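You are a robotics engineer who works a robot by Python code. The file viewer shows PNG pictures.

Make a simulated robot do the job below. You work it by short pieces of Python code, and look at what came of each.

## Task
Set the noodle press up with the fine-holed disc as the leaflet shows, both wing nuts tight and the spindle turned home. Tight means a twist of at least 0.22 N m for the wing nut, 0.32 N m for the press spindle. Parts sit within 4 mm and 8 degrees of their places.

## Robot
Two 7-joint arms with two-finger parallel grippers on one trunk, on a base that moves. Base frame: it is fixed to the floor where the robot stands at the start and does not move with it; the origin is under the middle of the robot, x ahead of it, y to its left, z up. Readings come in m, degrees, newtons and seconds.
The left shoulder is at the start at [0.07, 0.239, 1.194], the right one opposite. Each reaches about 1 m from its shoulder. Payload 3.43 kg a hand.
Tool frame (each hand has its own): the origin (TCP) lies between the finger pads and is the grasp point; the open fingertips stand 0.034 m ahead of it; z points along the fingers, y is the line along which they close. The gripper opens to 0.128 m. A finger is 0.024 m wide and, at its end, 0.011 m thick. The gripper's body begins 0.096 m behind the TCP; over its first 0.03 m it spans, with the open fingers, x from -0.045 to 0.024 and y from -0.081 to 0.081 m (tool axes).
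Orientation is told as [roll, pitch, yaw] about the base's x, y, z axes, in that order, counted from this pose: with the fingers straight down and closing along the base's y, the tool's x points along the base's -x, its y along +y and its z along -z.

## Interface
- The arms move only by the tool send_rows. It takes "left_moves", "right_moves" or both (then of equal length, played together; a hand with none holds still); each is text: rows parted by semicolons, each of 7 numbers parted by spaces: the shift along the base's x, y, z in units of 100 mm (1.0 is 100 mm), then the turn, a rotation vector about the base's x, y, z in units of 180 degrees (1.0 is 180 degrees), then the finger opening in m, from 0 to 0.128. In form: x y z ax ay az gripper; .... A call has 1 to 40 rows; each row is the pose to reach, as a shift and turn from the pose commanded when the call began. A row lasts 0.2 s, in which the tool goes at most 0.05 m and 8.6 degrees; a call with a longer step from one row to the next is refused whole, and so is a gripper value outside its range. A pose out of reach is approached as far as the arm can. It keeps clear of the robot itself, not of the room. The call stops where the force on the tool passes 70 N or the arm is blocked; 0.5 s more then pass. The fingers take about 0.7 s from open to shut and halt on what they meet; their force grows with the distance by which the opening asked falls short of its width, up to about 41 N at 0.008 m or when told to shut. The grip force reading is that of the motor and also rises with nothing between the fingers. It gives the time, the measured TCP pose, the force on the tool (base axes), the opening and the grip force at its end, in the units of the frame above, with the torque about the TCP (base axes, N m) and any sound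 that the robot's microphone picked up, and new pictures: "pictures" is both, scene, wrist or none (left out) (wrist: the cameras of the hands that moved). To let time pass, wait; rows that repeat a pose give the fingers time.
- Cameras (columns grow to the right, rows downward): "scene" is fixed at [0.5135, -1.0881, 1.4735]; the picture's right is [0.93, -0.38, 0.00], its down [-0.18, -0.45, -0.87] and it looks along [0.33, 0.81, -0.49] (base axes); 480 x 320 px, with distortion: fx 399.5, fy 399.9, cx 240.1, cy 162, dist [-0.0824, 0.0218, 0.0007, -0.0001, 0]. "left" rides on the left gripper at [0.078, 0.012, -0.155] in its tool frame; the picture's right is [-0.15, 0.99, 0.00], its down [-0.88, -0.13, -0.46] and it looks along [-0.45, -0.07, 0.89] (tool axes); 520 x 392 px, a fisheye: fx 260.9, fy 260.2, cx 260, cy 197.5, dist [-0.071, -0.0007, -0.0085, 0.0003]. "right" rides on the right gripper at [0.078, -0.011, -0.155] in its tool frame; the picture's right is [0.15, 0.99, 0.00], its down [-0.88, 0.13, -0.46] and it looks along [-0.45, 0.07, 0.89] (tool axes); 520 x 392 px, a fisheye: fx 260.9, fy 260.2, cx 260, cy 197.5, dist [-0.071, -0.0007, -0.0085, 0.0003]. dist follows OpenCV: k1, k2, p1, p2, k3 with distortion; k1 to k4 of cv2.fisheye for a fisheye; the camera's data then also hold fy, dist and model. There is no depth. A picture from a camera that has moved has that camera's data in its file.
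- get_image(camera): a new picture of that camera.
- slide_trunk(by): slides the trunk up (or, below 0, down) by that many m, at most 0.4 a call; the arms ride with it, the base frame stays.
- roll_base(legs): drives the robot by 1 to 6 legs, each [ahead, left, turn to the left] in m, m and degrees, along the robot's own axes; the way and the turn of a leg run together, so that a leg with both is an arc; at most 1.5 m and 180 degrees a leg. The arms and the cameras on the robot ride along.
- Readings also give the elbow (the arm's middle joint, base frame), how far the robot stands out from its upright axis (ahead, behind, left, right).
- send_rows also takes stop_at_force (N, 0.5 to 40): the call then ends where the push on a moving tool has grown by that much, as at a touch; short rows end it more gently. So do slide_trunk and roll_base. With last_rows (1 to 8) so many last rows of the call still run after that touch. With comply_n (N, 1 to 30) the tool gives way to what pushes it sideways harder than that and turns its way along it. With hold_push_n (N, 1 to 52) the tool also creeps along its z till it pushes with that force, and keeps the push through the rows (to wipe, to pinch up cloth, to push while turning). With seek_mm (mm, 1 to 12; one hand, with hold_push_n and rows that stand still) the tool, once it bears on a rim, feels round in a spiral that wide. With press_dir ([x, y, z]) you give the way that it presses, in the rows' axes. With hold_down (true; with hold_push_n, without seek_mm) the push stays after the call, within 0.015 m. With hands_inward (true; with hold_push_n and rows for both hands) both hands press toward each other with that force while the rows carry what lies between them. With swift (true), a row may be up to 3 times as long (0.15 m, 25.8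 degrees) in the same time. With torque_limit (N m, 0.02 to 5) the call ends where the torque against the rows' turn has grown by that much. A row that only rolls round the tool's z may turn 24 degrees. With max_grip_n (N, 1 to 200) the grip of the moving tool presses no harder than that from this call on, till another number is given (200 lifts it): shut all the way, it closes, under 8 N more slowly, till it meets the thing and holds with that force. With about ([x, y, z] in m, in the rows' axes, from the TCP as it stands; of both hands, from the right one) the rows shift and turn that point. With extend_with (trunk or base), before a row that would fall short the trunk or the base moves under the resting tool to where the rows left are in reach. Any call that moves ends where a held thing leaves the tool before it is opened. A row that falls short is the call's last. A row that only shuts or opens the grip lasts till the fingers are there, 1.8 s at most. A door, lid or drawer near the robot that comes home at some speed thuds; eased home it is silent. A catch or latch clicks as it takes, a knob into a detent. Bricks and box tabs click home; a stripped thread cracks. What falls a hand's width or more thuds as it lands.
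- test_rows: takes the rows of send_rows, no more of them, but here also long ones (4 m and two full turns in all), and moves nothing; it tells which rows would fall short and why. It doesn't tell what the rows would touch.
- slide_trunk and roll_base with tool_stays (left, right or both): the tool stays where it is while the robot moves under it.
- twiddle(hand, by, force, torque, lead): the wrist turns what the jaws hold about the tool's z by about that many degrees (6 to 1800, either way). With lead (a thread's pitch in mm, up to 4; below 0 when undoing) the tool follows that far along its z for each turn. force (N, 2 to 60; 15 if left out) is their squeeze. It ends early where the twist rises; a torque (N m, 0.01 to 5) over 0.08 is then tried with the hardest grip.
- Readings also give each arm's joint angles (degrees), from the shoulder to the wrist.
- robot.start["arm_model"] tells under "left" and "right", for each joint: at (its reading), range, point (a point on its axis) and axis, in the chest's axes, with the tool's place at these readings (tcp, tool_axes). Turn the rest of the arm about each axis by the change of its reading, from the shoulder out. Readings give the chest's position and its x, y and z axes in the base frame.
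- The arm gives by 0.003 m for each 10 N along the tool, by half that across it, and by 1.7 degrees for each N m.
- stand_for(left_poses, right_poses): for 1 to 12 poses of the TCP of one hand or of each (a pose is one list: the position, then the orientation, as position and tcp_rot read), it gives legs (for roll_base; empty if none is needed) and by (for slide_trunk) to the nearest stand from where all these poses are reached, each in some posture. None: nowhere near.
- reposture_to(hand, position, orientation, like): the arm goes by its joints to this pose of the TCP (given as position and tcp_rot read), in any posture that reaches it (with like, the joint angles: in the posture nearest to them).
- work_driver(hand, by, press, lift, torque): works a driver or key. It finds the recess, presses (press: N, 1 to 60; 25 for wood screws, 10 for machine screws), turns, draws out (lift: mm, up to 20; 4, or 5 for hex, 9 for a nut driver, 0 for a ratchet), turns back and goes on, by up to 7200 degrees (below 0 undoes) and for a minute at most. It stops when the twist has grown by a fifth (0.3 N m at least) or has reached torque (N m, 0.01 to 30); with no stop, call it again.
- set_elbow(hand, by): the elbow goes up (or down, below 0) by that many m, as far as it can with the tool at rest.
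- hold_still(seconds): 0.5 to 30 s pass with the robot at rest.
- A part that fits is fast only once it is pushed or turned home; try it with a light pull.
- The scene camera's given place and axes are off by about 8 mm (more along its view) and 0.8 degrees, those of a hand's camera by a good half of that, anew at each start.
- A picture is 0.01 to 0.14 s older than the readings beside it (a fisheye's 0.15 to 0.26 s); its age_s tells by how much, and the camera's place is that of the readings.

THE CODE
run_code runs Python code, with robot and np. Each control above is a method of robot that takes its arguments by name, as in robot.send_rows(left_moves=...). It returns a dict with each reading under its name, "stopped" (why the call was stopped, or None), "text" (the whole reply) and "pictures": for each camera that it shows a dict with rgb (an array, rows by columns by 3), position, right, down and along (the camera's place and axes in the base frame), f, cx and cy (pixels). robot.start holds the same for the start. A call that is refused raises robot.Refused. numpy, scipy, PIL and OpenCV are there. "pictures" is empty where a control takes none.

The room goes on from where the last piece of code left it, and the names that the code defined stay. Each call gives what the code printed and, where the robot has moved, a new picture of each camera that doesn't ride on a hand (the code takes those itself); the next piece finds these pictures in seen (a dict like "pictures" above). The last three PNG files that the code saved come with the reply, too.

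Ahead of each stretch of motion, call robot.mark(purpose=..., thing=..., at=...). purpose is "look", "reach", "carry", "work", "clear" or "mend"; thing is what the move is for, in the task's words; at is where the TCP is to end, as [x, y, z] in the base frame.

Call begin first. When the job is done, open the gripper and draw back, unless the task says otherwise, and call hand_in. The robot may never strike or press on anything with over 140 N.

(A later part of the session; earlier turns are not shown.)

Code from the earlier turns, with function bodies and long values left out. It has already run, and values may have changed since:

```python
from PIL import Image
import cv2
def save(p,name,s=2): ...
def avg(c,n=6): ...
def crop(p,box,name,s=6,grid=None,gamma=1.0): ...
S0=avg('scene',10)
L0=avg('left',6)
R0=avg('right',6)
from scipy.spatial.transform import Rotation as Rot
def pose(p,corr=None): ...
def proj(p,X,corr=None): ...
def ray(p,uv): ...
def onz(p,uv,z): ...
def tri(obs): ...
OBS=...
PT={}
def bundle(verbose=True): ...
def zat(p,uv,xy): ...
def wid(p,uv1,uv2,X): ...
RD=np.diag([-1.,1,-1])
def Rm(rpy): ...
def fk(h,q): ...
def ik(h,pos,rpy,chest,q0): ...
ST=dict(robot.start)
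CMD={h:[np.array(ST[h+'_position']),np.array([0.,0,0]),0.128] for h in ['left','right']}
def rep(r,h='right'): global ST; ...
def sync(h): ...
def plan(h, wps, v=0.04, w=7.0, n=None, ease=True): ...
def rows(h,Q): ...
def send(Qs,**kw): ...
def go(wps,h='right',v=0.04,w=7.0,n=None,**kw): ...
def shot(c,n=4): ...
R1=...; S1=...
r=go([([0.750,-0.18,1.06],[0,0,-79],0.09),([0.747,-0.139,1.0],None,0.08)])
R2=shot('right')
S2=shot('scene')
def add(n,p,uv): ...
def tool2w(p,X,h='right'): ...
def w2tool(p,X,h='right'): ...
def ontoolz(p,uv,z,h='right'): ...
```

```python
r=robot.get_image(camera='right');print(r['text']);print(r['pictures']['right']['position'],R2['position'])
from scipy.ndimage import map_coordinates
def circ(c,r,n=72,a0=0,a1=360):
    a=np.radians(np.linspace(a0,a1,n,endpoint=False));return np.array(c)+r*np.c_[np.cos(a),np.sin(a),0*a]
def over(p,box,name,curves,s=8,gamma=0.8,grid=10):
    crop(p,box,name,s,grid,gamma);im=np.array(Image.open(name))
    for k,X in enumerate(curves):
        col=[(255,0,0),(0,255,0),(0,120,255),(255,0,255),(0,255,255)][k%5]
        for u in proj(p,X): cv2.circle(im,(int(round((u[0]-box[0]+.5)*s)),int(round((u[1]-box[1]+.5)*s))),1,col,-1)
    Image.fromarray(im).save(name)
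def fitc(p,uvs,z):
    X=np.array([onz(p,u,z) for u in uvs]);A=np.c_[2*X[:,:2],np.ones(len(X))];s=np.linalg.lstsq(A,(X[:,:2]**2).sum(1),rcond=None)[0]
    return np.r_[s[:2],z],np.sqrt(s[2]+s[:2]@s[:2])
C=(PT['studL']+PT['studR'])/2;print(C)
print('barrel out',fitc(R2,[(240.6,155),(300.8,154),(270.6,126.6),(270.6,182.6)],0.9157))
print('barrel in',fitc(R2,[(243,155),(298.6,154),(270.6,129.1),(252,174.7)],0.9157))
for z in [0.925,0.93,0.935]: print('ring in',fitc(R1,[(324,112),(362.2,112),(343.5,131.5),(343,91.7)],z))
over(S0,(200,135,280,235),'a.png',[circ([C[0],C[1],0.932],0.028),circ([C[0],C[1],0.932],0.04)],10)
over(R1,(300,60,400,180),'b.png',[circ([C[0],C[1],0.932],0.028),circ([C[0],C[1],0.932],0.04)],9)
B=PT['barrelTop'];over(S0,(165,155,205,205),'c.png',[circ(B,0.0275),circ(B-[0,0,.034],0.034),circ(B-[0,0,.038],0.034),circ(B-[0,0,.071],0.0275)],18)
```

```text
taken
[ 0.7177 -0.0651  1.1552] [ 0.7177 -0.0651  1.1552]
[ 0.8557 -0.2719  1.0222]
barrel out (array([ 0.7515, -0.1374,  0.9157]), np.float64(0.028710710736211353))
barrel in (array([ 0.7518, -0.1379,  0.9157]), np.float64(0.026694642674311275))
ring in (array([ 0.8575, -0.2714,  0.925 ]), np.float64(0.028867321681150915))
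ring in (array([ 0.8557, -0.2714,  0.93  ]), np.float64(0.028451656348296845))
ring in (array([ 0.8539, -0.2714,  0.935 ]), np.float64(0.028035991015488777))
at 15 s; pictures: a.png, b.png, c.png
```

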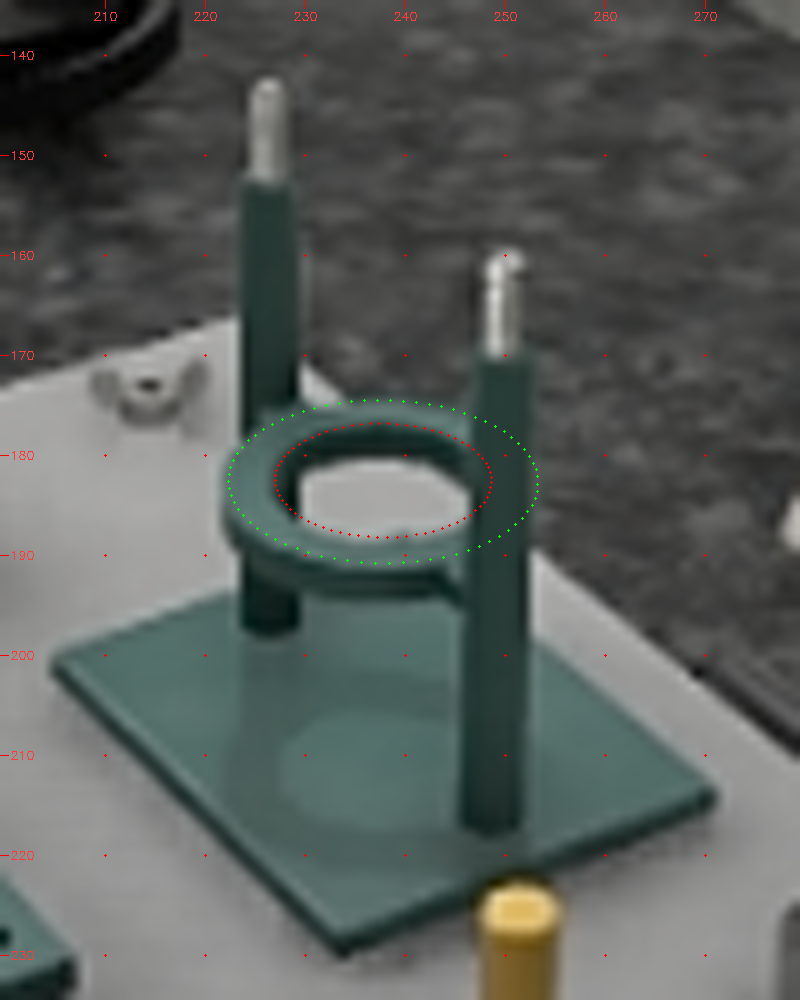

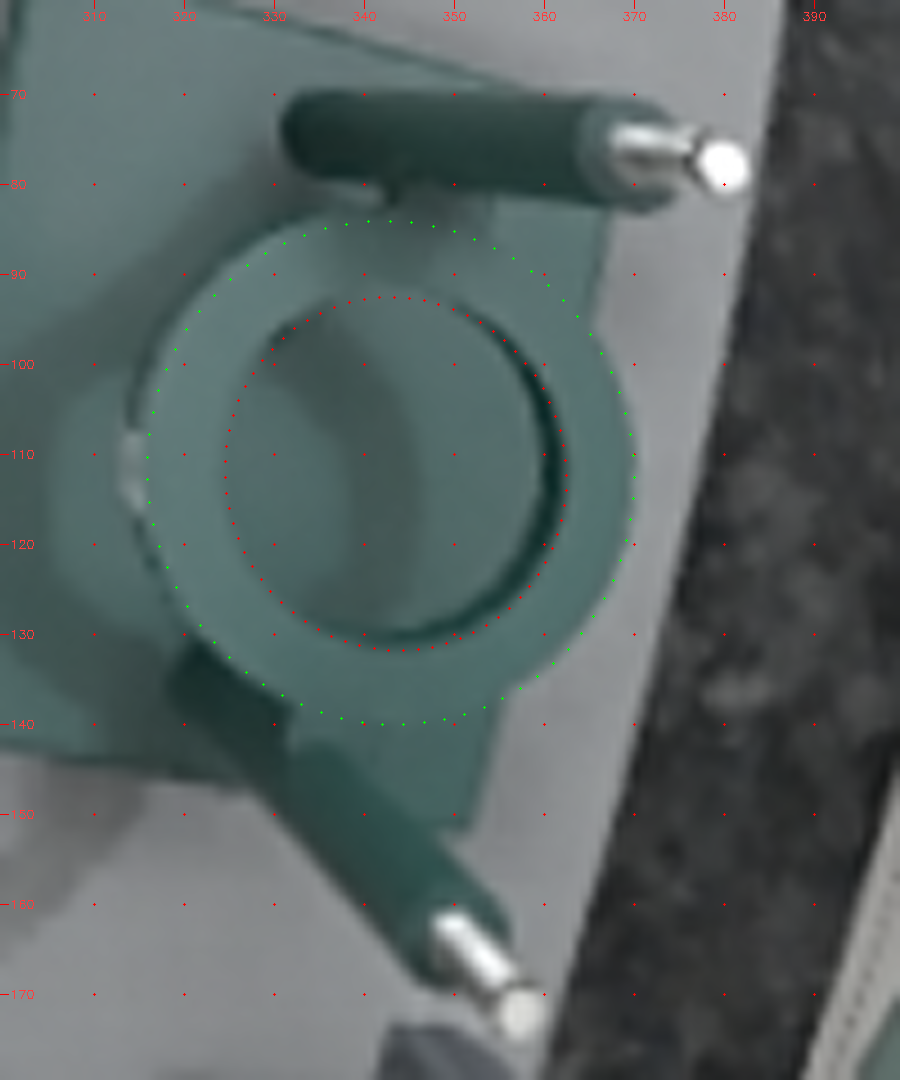

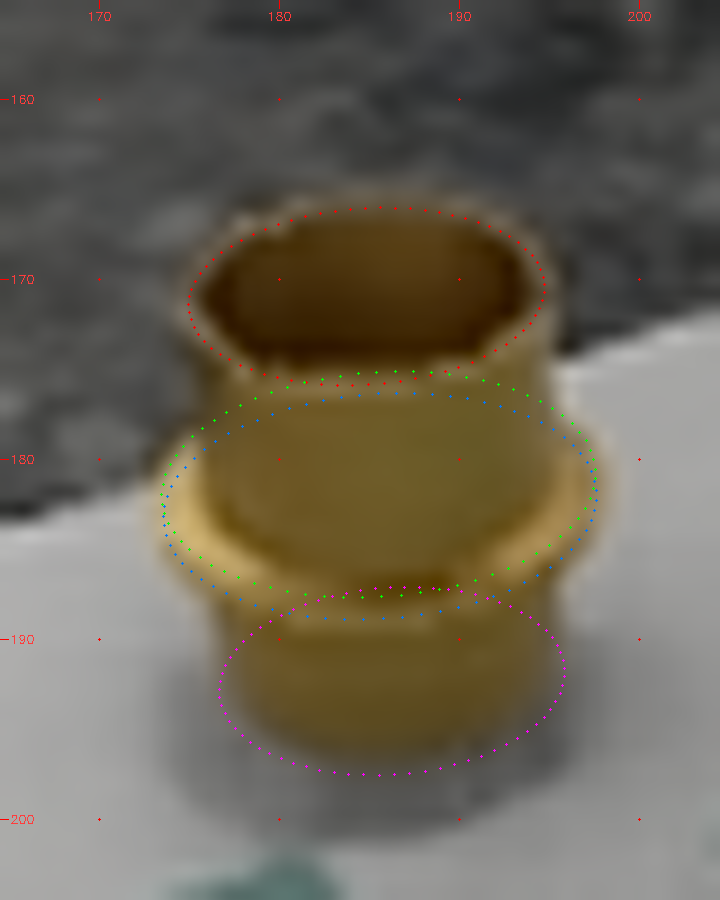

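```python
# nominal mount
al=np.array([-0.4505,0.0668,0.8903]);al/=np.linalg.norm(al);ri=np.array([al[1],-al[0],0]);ri/=np.linalg.norm(ri);MR=np.array([ri,np.cross(al,ri),al]).T;Mt=np.array([0.078,-0.0113,-0.155])
def toolpose(p):
    R=np.array([p['right'],p['down'],p['along']]).T;u,_,v=np.linalg.svd(R);Rt=u@v@MR.T
    return np.array(p['position'])-Rt@Mt,Rt
def tool2w(p,X,h=None):
    t,R=toolpose(p);return t+np.atleast_2d(X)@R.T
def w2tool(p,X,h=None):
    t,R=toolpose(p);return (np.array(X)-t)@R
def tp(p):
    t,R=toolpose(p);return t,Rot.from_matrix(R@RD).as_euler('xyz',degrees=True)
print(tp(R0),tp(R1),tp(R2))
for uv in [(212.5,153.2),(212,180),(315.8,168.5),(309.7,193.5)]: print(ontoolz(R2,uv,0.034))
CMD['right'][0]=(tp(R2)[0]+ST['right_position'])/2;CMD['right'][1]=(tp(R2)[1]+ST['right_tcp_rot'])/2
robot.mark(purpose='reach',thing='barrel',at=[0.7515,-0.1374,0.926])
r=go([([0.7515,-0.1374,0.965],[0,0,-79],0.076),([0.7515,-0.1374,0.926],None,0.072)],v=0.025)
R3=shot('right');print(tp(R3));over(R3,(190,100,340,250),'a.png',[circ([0.7515,-0.1374,0.9157],0.0287)],7)
```

```text
(array([ 0.4258, -0.4482,  1.1641]), array([ 0.0112, -0.0045, -0.0179])) (array([ 0.7618, -0.3412,  1.1193]), array([ -0.1629,   0.2796, -79.191 ])) (array([ 0.7437, -0.14  ,  1.0005]), array([ -0.0925,  -0.2004, -78.8954]))
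[ 0.0127 -0.0405  0.034 ]
[-0.0096 -0.0389  0.034 ]
[0.0127 0.0399 0.034 ]
[-0.0093  0.0401  0.034 ]
t 17.0 stop: None
right position=[0.7535, -0.1396, 0.927] tcp_rot=[0.2, 0.2, -78.9] wrist_force=[-0.6, -0.5, 0.2] moment=[-0.02, 0.0, 0.02] opening=0.0729 grasp_force=0.0 joint angles=[95.5, 27.0, -101.6, 110.8, -89.0, 79.4, -18.0]
   right joints allow a turn about the tool's z of : [190.0, -150.0]
(array([ 0.7524, -0.138 ,  0.9268]), array([  0.2568,   0.2282, -78.9016]))
at 17 s; pictures: scene, a.png
```

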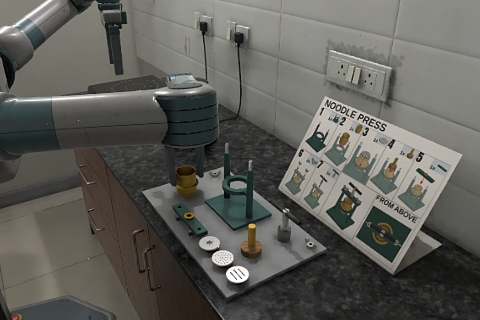

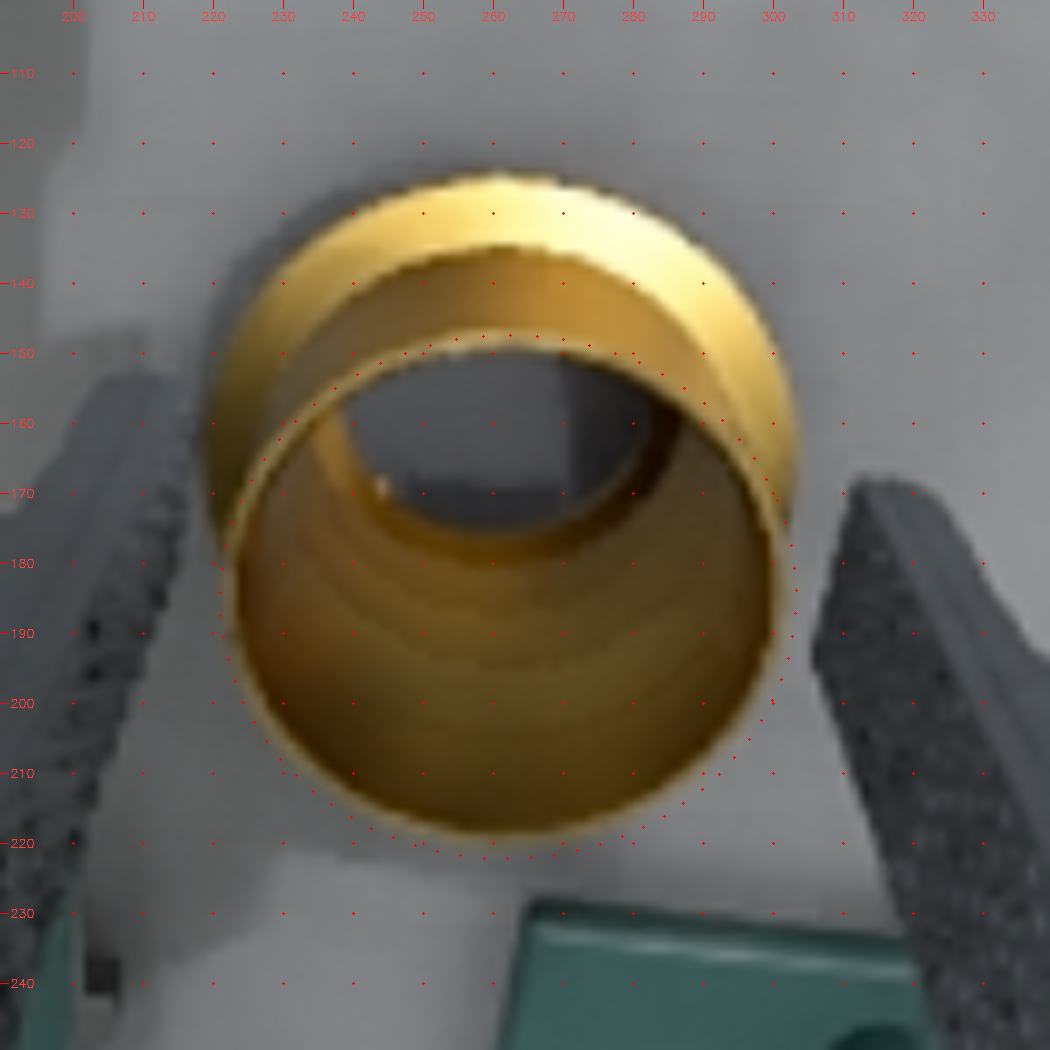

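```python
def grip(g,h='right',n=1,**kw):
    return send({h:np.array([np.r_[CMD[h][0],CMD[h][1],g]]*n)},**kw)
r=grip(0.0,max_grip_n=25)
robot.mark(purpose='carry',thing='barrel into the ring of the stand',at=[0.8557,-0.2717,0.981])
if 0.045<ST['right_opening']<0.06:
    r=go([([0.7515,-0.140,0.98],None,None),([0.765,-0.24,1.04],None,None),([0.805,-0.281,1.045],None,None),([0.8557,-0.2717,1.035],None,None)],v=0.032)
    R4=shot('right');S4=shot('scene');print(tp(R4))
    RC=np.array([0.8557,-0.2717,0.930])
    over(R4,(170,30,360,280),'a.png',[circ(RC,0.04),[PT['studL']],[PT['studR']]],5)
    over(S4,(200,125,280,225),'b.png',[circ(RC,0.0285),circ(tool2w(R4,[0,0,0.082])[0],0.0275)],10)
```

```text
t 18.0 stop: None
right position=[0.7537, -0.1392, 0.9267] tcp_rot=[0.0, 0.2, -79.0] wrist_force=[-1.1, 0.1, -0.5] moment=[0.01, 0.0, 0.02] opening=0.0557 grasp_force=24.6 joint angles=[95.4, 26.9, -101.6, 110.6, -88.9, 79.5, -18.1]
   left_mean force : [0.0, 0.03, 0.06]
   right_mean force : [-0.36, 0.07, -0.3]
   right joints allow a turn about the tool's z of : [190.0, -150.0]
t 20.7 stop: None
right position=[0.8582, -0.2726, 1.0361] tcp_rot=[-0.1, 0.2, -79.0] wrist_force=[0.3, 0.1, -2.3] moment=[0.02, 0.03, 0.03] opening=0.0557 grasp_force=23.8 joint angles=[102.9, 37.1, -97.4, 93.0, -79.8, 89.6, -46.0]
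   right joints allow a turn about the tool's z of : [220.0, -120.0]
(array([ 0.8563, -0.2734,  1.0373]), array([ -0.0076,   0.041 , -78.8713]))
at 21 s; pictures: scene, a.png, b.png
```

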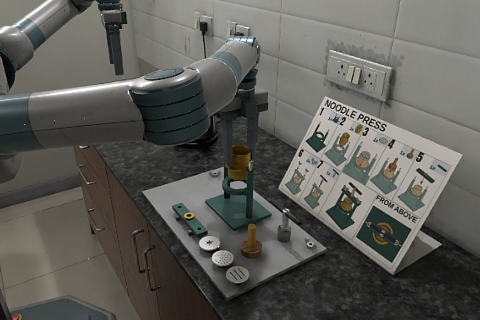

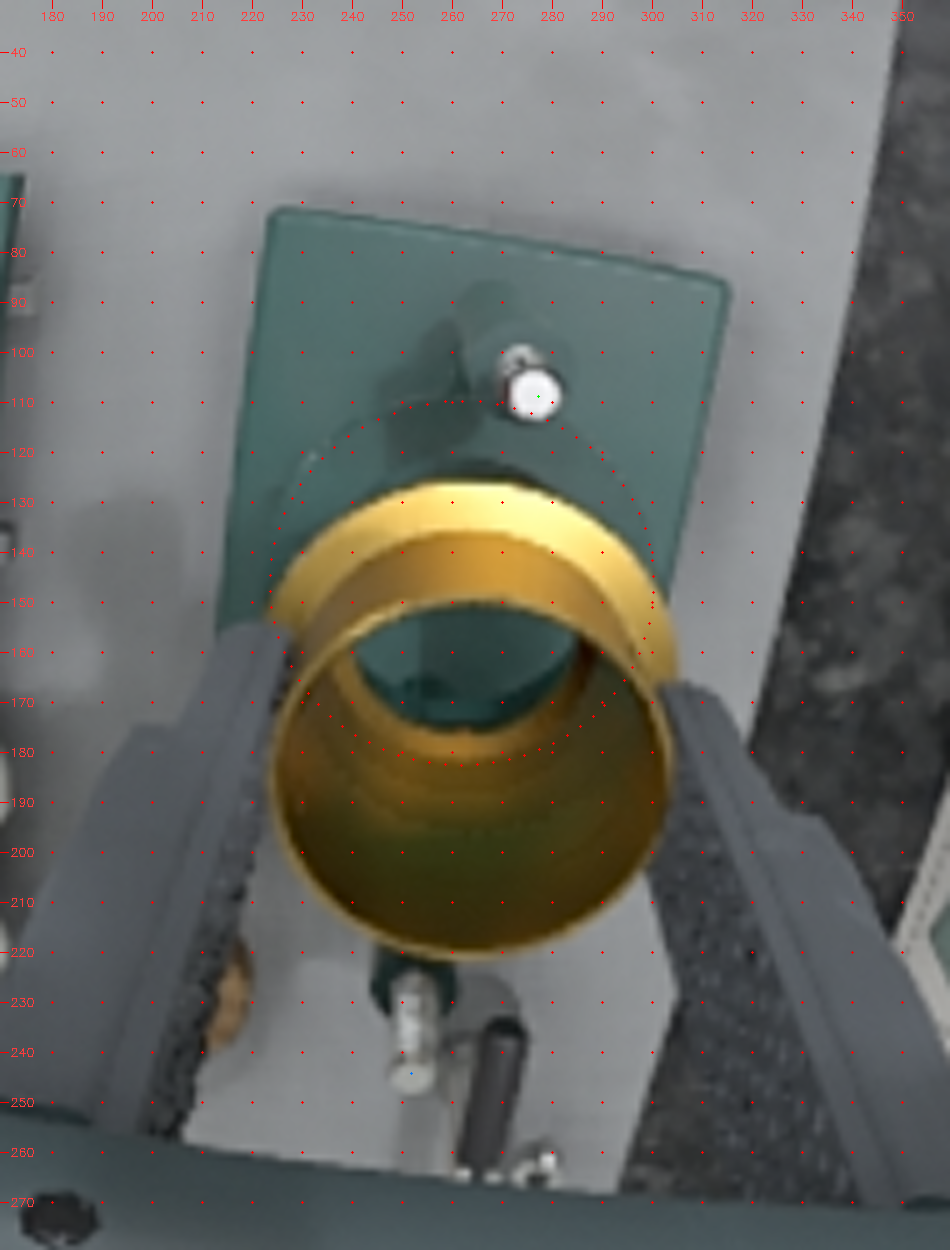

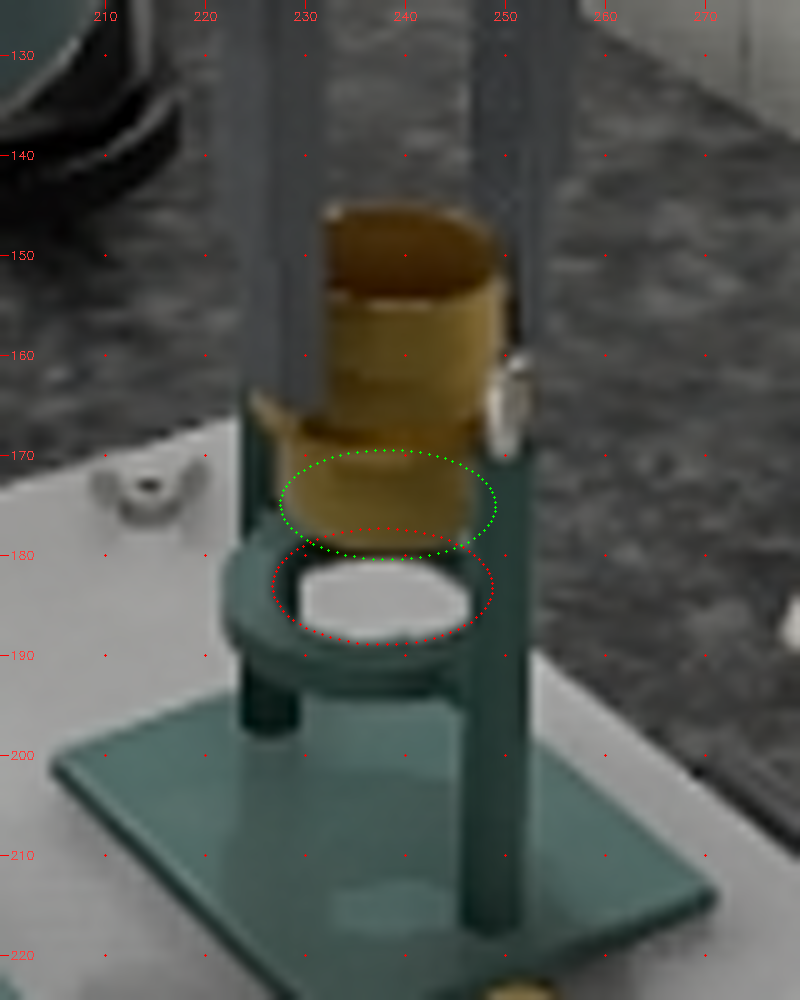

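```python
add('studL',R4,(276.4,108.4));add('studR',R4,(251.7,244.6))
sl=onz(R4,(276.4,108.4),1.0222);sr=onz(R4,(251.7,244.6),1.0222);print(sl,sr,(sl+sr)/2,np.linalg.norm(sl-sr))
for z in [1.023,1.025,1.027]: print(fitc(R4,[(224.2,184),(304.5,186),(264.5,148.2),(263,222)],z))
```

```text
[ 0.8453 -0.2188  1.0222] [ 0.8659 -0.3255  1.0222] [ 0.8556 -0.2721  1.0222] 0.10873258689051536
(array([ 0.8576, -0.274 ,  1.023 ]), np.float64(0.02875420100486015))
(array([ 0.8572, -0.2731,  1.025 ]), np.float64(0.02840972364964204))
(array([ 0.8569, -0.2723,  1.027 ]), np.float64(0.02806524629438495))
at 21 s; pictures: none, as the robot has not moved
```

```python
def P_(h='right'): return CMD[h][0].copy()
p=P_()+[-0.0014,0.0005,0]
r=go([([p[0],p[1],1.022],None,None),([p[0],p[1],0.972],None,None)],v=0.005,stop_at_force=5)
print(p)
R5=shot('right');S5=shot('scene');print(tp(R5))
over(R5,(170,30,360,280),'a.png',[circ(RC,0.04),[PT['studL']],[PT['studR']]],5)
over(S5,(200,125,280,225),'b.png',[circ(RC,0.04)],10)
```

```text
t 24.0 stop: stopped in row 14 (right hand): the force on the tool changed by as much as was asked; the commanded pose now lies on the row's line, as far along as the tool got
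right position=[0.8563, -0.2707, 0.9846] tcp_rot=[-0.7, -0.1, -78.7] wrist_force=[-3.6, -2.4, -4.7] moment=[-0.14, 0.17, 0.04] opening=0.0557 grasp_force=25.0 joint angles=[98.4, 36.9, -98.6, 93.7, -83.3, 86.4, -45.4]
   right joints allow a turn about the tool's z of : [220.0, -120.0]
   stopped in row 14 (right hand) : the force on the tool changed by as much as was asked; the commanded pose now lies on the row's line, as far along as the tool got
[ 0.8543 -0.2712  1.035 ]
(array([ 0.8562, -0.2725,  0.9827]), array([ -0.7103,  -0.0905, -78.7439]))
at 24 s; pictures: scene, a.png, b.png
```

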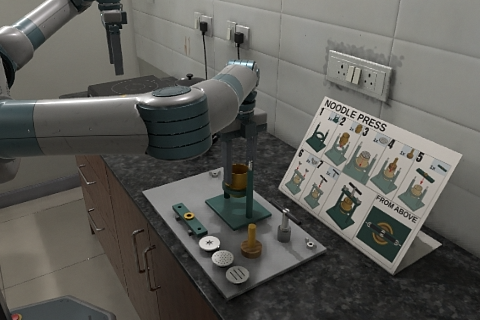

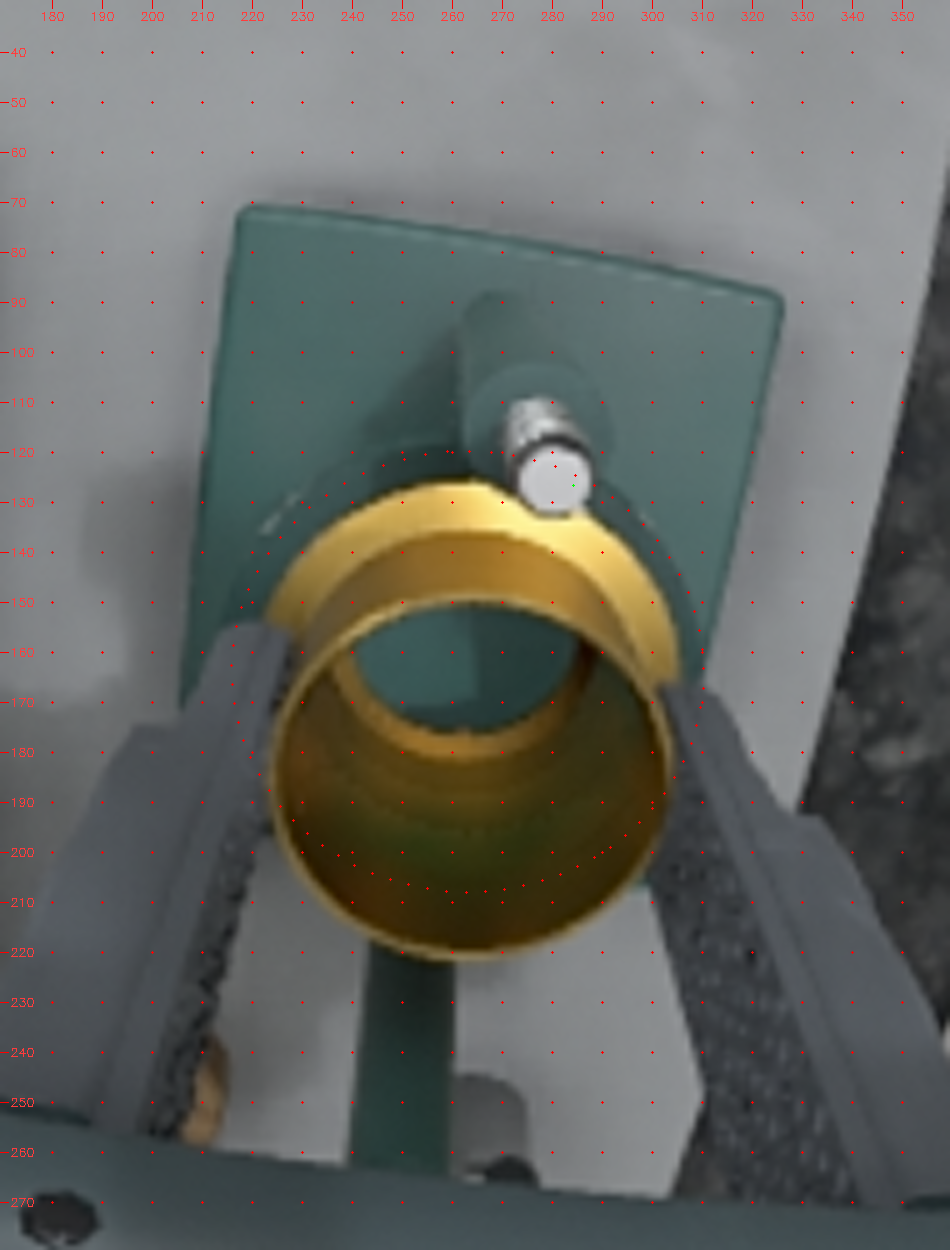

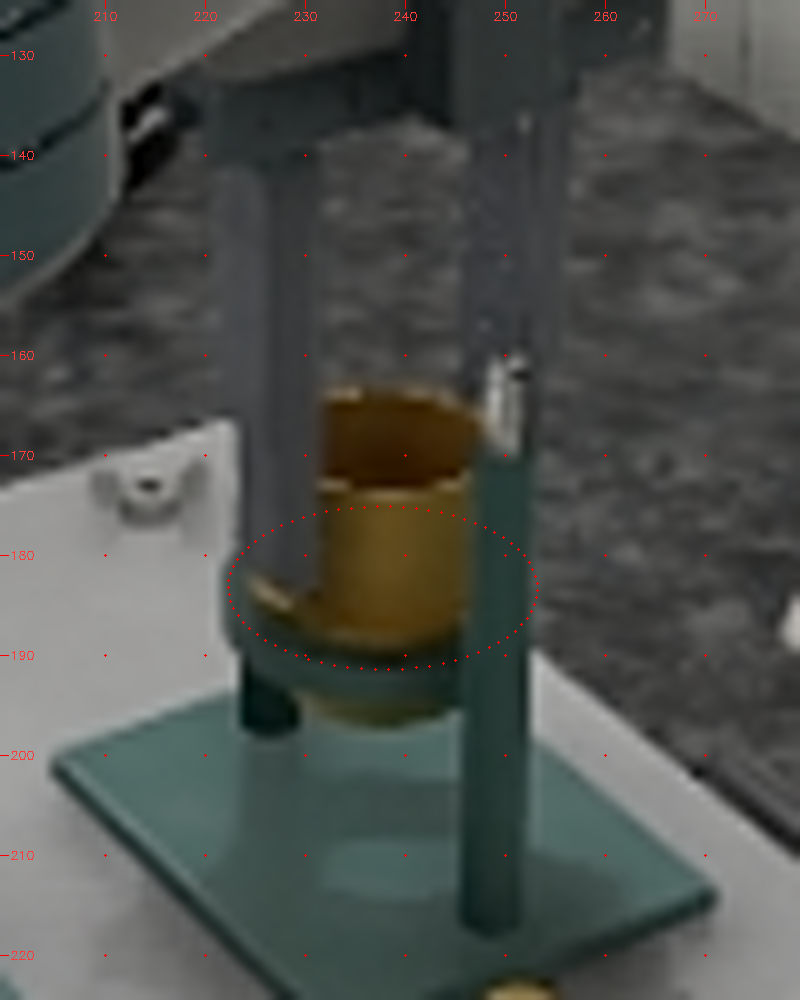

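```python
def sync2(p,h='right'):
    CMD[h][0]=(tp(p)[0]+ST[h+'_position'])/2;a=np.array(ST[h+'_tcp_rot'],float);b=tp(p)[1];b[2]+=360*np.round((a[2]-b[2])/360);CMD[h][1]=(a+b)/2
sync2(R5);CMD['right'][1]=np.array([0,0,-79.])
robot.mark(purpose='work',thing='press the barrel home in the ring',at=[0.8557,-0.272,0.981])
p=P_()+[-0.0007,-0.0005,-0.004]
Q=plan('right',[(p,None,None)],v=0.002,ease=False)
r=send({'right':np.vstack([Q,Q[-1],Q[-1]])})
```

```text
t 25.0 stop: None
right position=[0.8553, -0.272, 0.9827] tcp_rot=[-0.2, 0.1, -79.3] wrist_force=[-3.5, -2.3, -0.8] moment=[-0.02, 0.13, -0.02] opening=0.0557 grasp_force=24.1 joint angles=[98.3, 37.3, -98.6, 94.2, -83.7, 85.9, -44.7]
   left_mean force : [0.1, 0.09, -0.27]
   right_mean force : [-3.33, -1.63, -1.73]
   right joints allow a turn about the tool's z of : [220.0, -120.0]
at 25 s; pictures: scene
```

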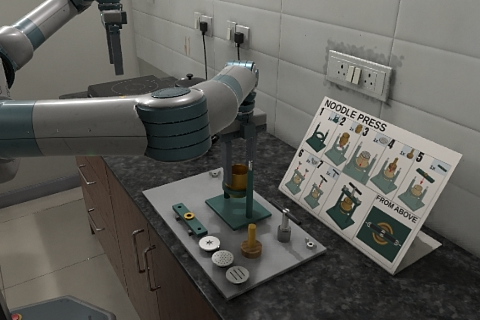

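```python
def nudge(d,h='right',v=0.002,hold=2,rpy=None,**kw):
    Q=plan(h,[(P_(h)+d,rpy,None)],v=v,ease=False)
    return send({h:np.vstack([Q]+[Q[-1]]*hold)},**kw)
r=nudge([-0.0005,-0.0002,-0.003])
R6=shot('right');print(tp(R6))
```

```text
t 25.9 stop: None
right position=[0.8551, -0.272, 0.9827] tcp_rot=[0.1, 0.1, -79.3] wrist_force=[-0.5, -3.6, 4.3] moment=[0.03, 0.15, -0.09] opening=0.0557 grasp_force=24.5 joint angles=[98.2, 37.4, -98.5, 94.3, -83.9, 85.7, -44.6]
   left_mean force : [0.16, -0.03, -0.02]
   right_mean force : [-1.53, -2.25, 3.24]
   right joints allow a turn about the tool's z of : [220.0, -120.0]
(array([ 0.8553, -0.2727,  0.9825]), array([  0.1309,   0.1762, -79.3102]))
at 26 s; pictures: scene
```

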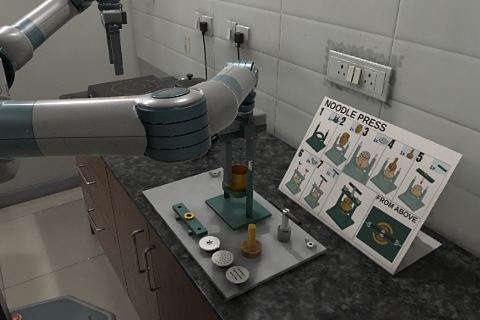

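```python
robot.mark(purpose='clear',thing='barrel',at=[0.855,-0.272,1.08])
r=grip(0.068)
R7=shot('right');sync2(R7);print(CMD['right'])
robot.mark(purpose='reach',thing='fine-holed disc',at=[0.7468,-0.4493,0.893])
r=go([([0.855,-0.272,1.075],[0,0,-79],None),([0.83,-0.31,1.085],None,None),([0.755,-0.435,1.02],None,0.062),([0.7468,-0.4493,0.97],None,None),([0.7468,-0.4493,0.925],None,None)],v=0.035)
R8=shot('right');S8=shot('scene');print(tp(R8))
over(R8,(200,90,380,220),'a.png',[circ(PT['fine'],0.024),circ(PT['plTop'],0.008)],8);save(R8,'b.png')
over(S8,(195,215,265,285),'c.png',[circ(PT['fine'],0.024),tool2w(R8,[[a*0.012,b*0.031,0.034] for a in(-1,1) for b in (-1,1)])],14)
```

```text
t 27.4 stop: None
right position=[0.8565, -0.272, 0.9825] tcp_rot=[0.0, 0.1, -79.3] wrist_force=[0.1, -0.1, 1.6] moment=[0.02, 0.03, 0.0] opening=0.0674 grasp_force=0.1 joint angles=[98.3, 37.3, -98.5, 94.3, -83.8, 85.9, -44.5]
   left_mean force : [0.09, 0.22, -0.11]
   right_mean force : [-0.37, -0.64, -0.69]
   right joints allow a turn about the tool's z of : [220.0, -120.0]
[array([ 0.8567, -0.2719,  0.9828]), array([  0.064 ,   0.0912, -79.2811]), np.float64(0.068)]
t 31.3 stop: None
right position=[0.7488, -0.4467, 0.9194] tcp_rot=[0.1, 0.2, -78.6] wrist_force=[0.9, 0.0, -0.9] moment=[-0.01, -0.04, -0.01] opening=0.0618 grasp_force=0.0 joint angles=[94.0, 64.3, -100.9, 112.1, -91.3, 82.2, -53.7]
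   right joints allow a turn about the tool's z of : [220.0, -110.0]
(array([ 0.7476, -0.446 ,  0.9194]), array([  0.2092,   0.1434, -78.7563]))
at 31 s; pictures: scene, a.png, b.png, c.png
```

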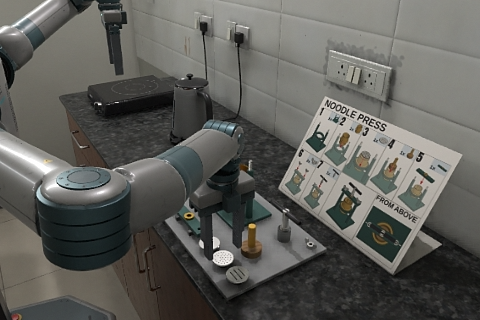

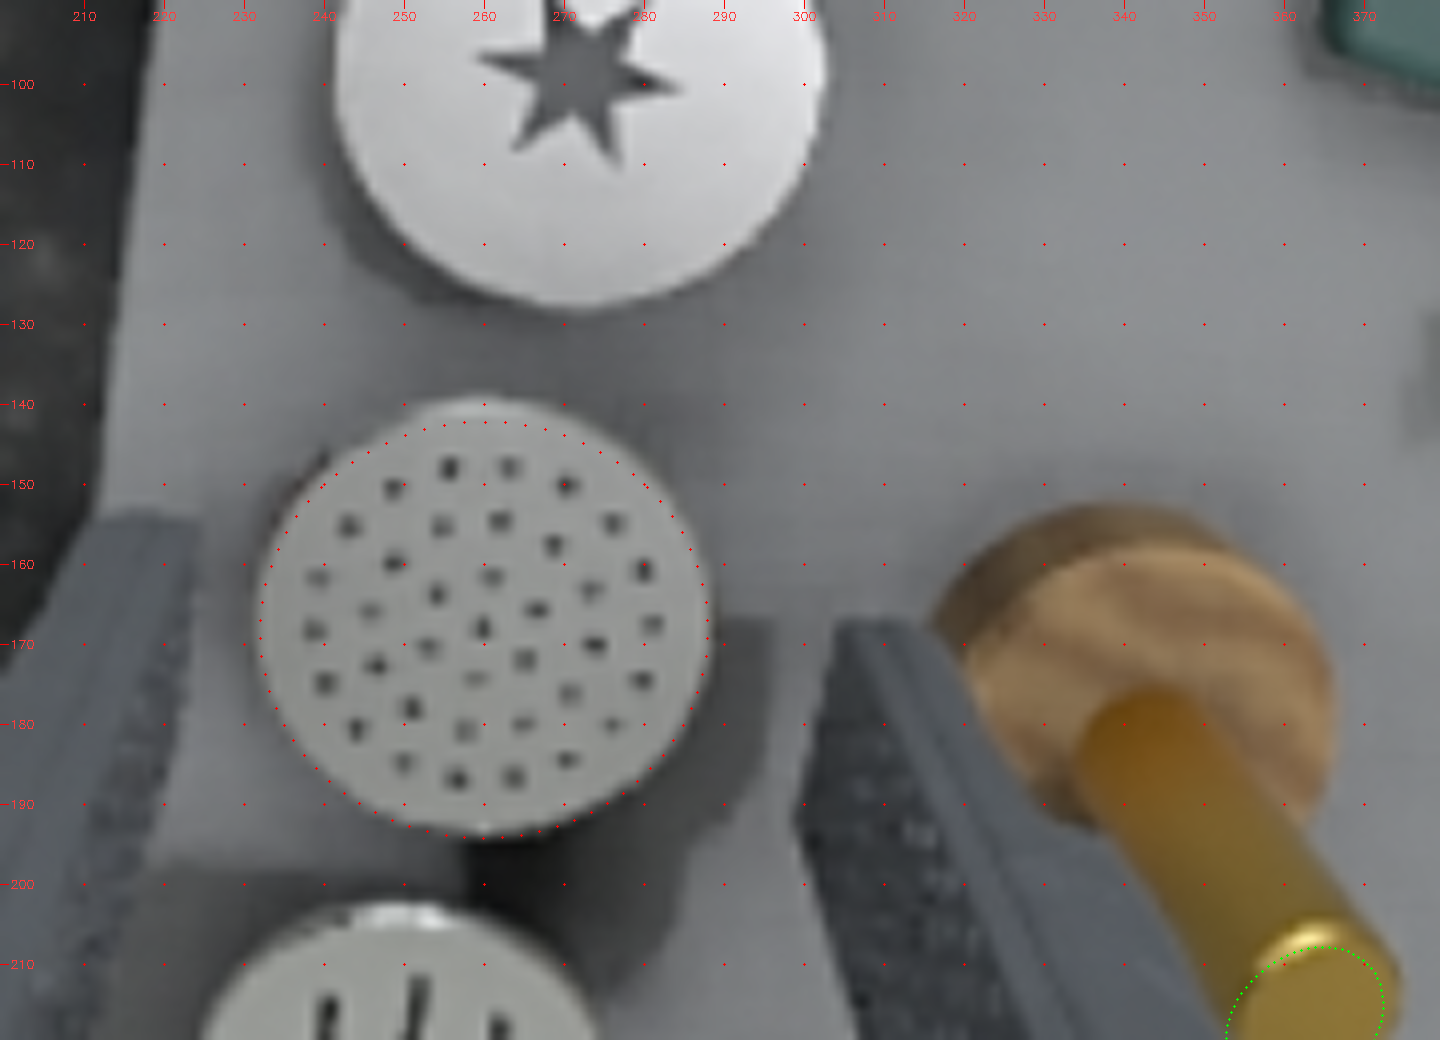

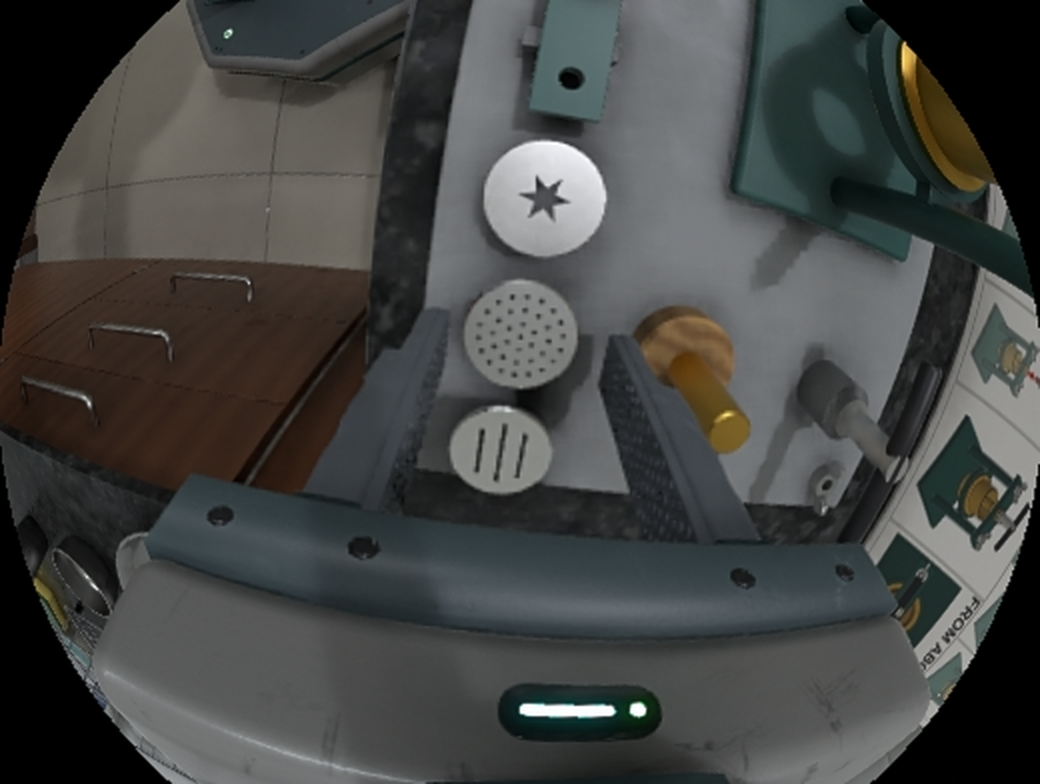

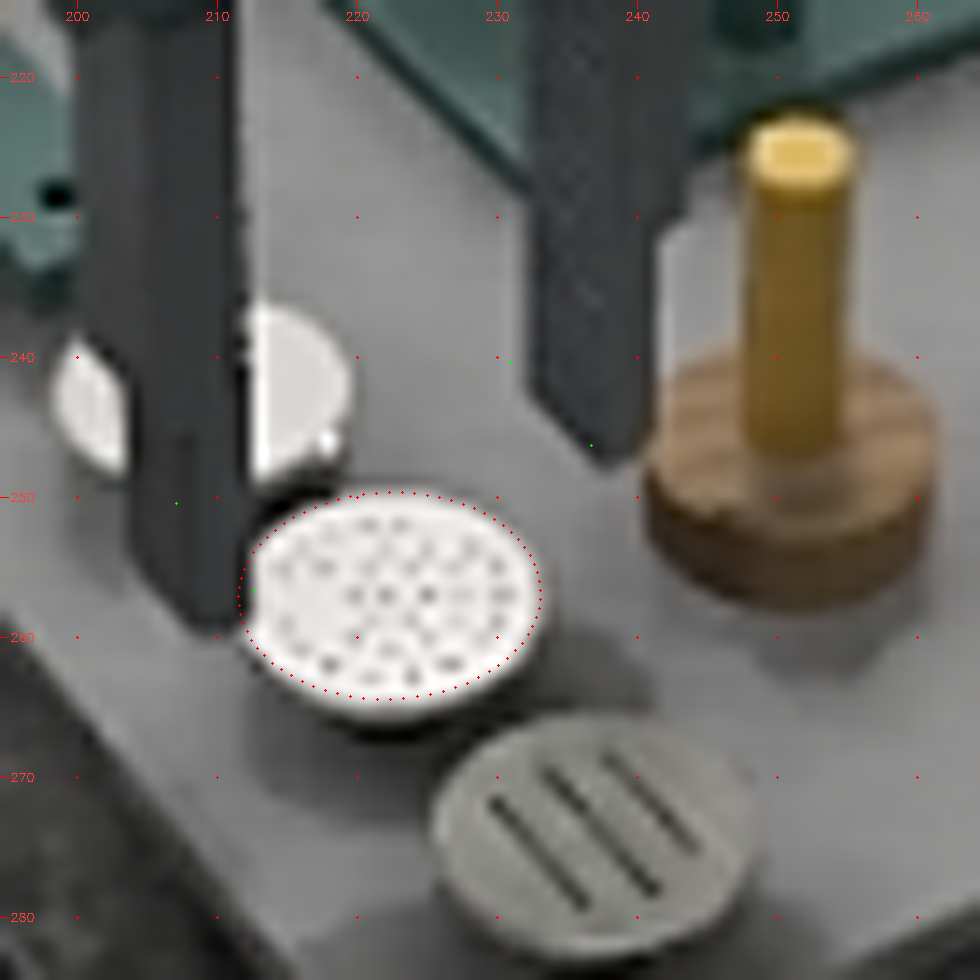

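```python
def tiles(items,name,half=10,s=16,cols=4,gamma=0.6):
    T=[]
    for p,uv,lab in items:
        x,y=int(round(uv[0])),int(round(uv[1]))
        x=min(max(x,half),p['rgb'].shape[1]-half);y=min(max(y,half),p['rgb'].shape[0]-half)
        crop(p,(x-half,y-half,x+half,y+half),'/tmp/t.bmp',s,5,gamma);im=np.array(Image.open('/tmp/t.bmp'))
        cv2.circle(im,(int((uv[0]-x+half+.5)*s),int((uv[1]-y+half+.5)*s)),3,(0,255,0),-1);cv2.putText(im,lab,(40,2*half*s-8),0,0.5,(255,255,0),1);T.append(im)
    while len(T)%cols: T.append(T[0]*0)
    Image.fromarray(np.vstack([np.hstack(T[i:i+cols]) for i in range(0,len(T),cols)])).save(name)
it=[]
for n,p,o in [('R1',R1,.1279),('R2',R2,.0798),('R3',R3,.0729),('R7',R7,.0674),('R8',R8,.0618),('R4',R4,.0557)]:
    for sg in (-1,1): it.append((p,proj(p,tool2w(p,[0.012,sg*o/2,0.034]))[0],n))
tiles(it,'a.png');print([(i[2],np.round(i[1],1)) for i in it])
it=[]
for n,s_,p,o in [('S0',S0,R0,.1279),('S1',S1,R1,.1279),('S2',S2,R2,.0798),('S4',S4,R4,.0557),('S8',S8,R8,.0618)]:
    for sg in (-1,1): it.append((s_,proj(s_,tool2w(p,[-0.012,sg*o/2,0.034]))[0],n))
tiles(it,'b.png');print([(i[2],np.round(i[1],1)) for i in it])
it=[(p,proj(p,PT[n])[0],n) for p,n in [(R8,'fine'),(R8,'star'),(R8,'barR'),(R8,'plTop'),(R5,'studL'),(R3,'nutL'),(R3,'barL'),(R4,'nutL'),(R4,'barC'),(R4,'barL'),(R7,'barC'),(R7,'nutL')]]
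tiles(it,'c.png',half=14,s=12,gamma=0.8);print([(i[2],np.round(i[1],1)) for i in it])
```

```text
[('R1', array([183.1, 150.6])), ('R1', array([343.4, 174.3])), ('R2', array([213.2, 154.1])), ('R2', array([315.6, 169.4])), ('R3', array([217.6, 154.7])), ('R3', array([311.5, 168.7])), ('R7', array([221.1, 155.2])), ('R7', array([308.1, 168.1])), ('R8', array([224.8, 155.6])), ('R8', array([304.7, 167.5])), ('R4', array([228.8, 156.2])), ('R4', array([300.9, 166.9]))]
[('S0', array([ 45.9, 201. ])), ('S0', array([ 47.1, 163.5])), ('S1', array([186.5, 155.7])), ('S1', array([237.9, 141.6])), ('S2', array([169.9, 161.3])), ('S2', array([196.6, 153.9])), ('S4', array([231.6, 163.1])), ('S4', array([250.3, 157.4])), ('S8', array([212.7, 256.7])), ('S8', array([236.7, 246.3]))]
[('fine', array([260. , 169.1])), ('star', array([272.1, 101.2])), ('barR', array([284.3,  41.5])), ('plTop', array([362.7, 217.4])), ('studL', array([284.1, 126.6])), ('nutL', array([381.7, 147.5])), ('barL', array([186.4, 236.4])), ('nutL', array([312.2,   8.1])), ('barC', array([155.2, 115.4])), ('barL', array([160.5,  75. ])), ('barC', array([136.4, 126.2])), ('nutL', array([319.2,  -2. ]))]
at 31 s; pictures: a.png, b.png, c.png
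```

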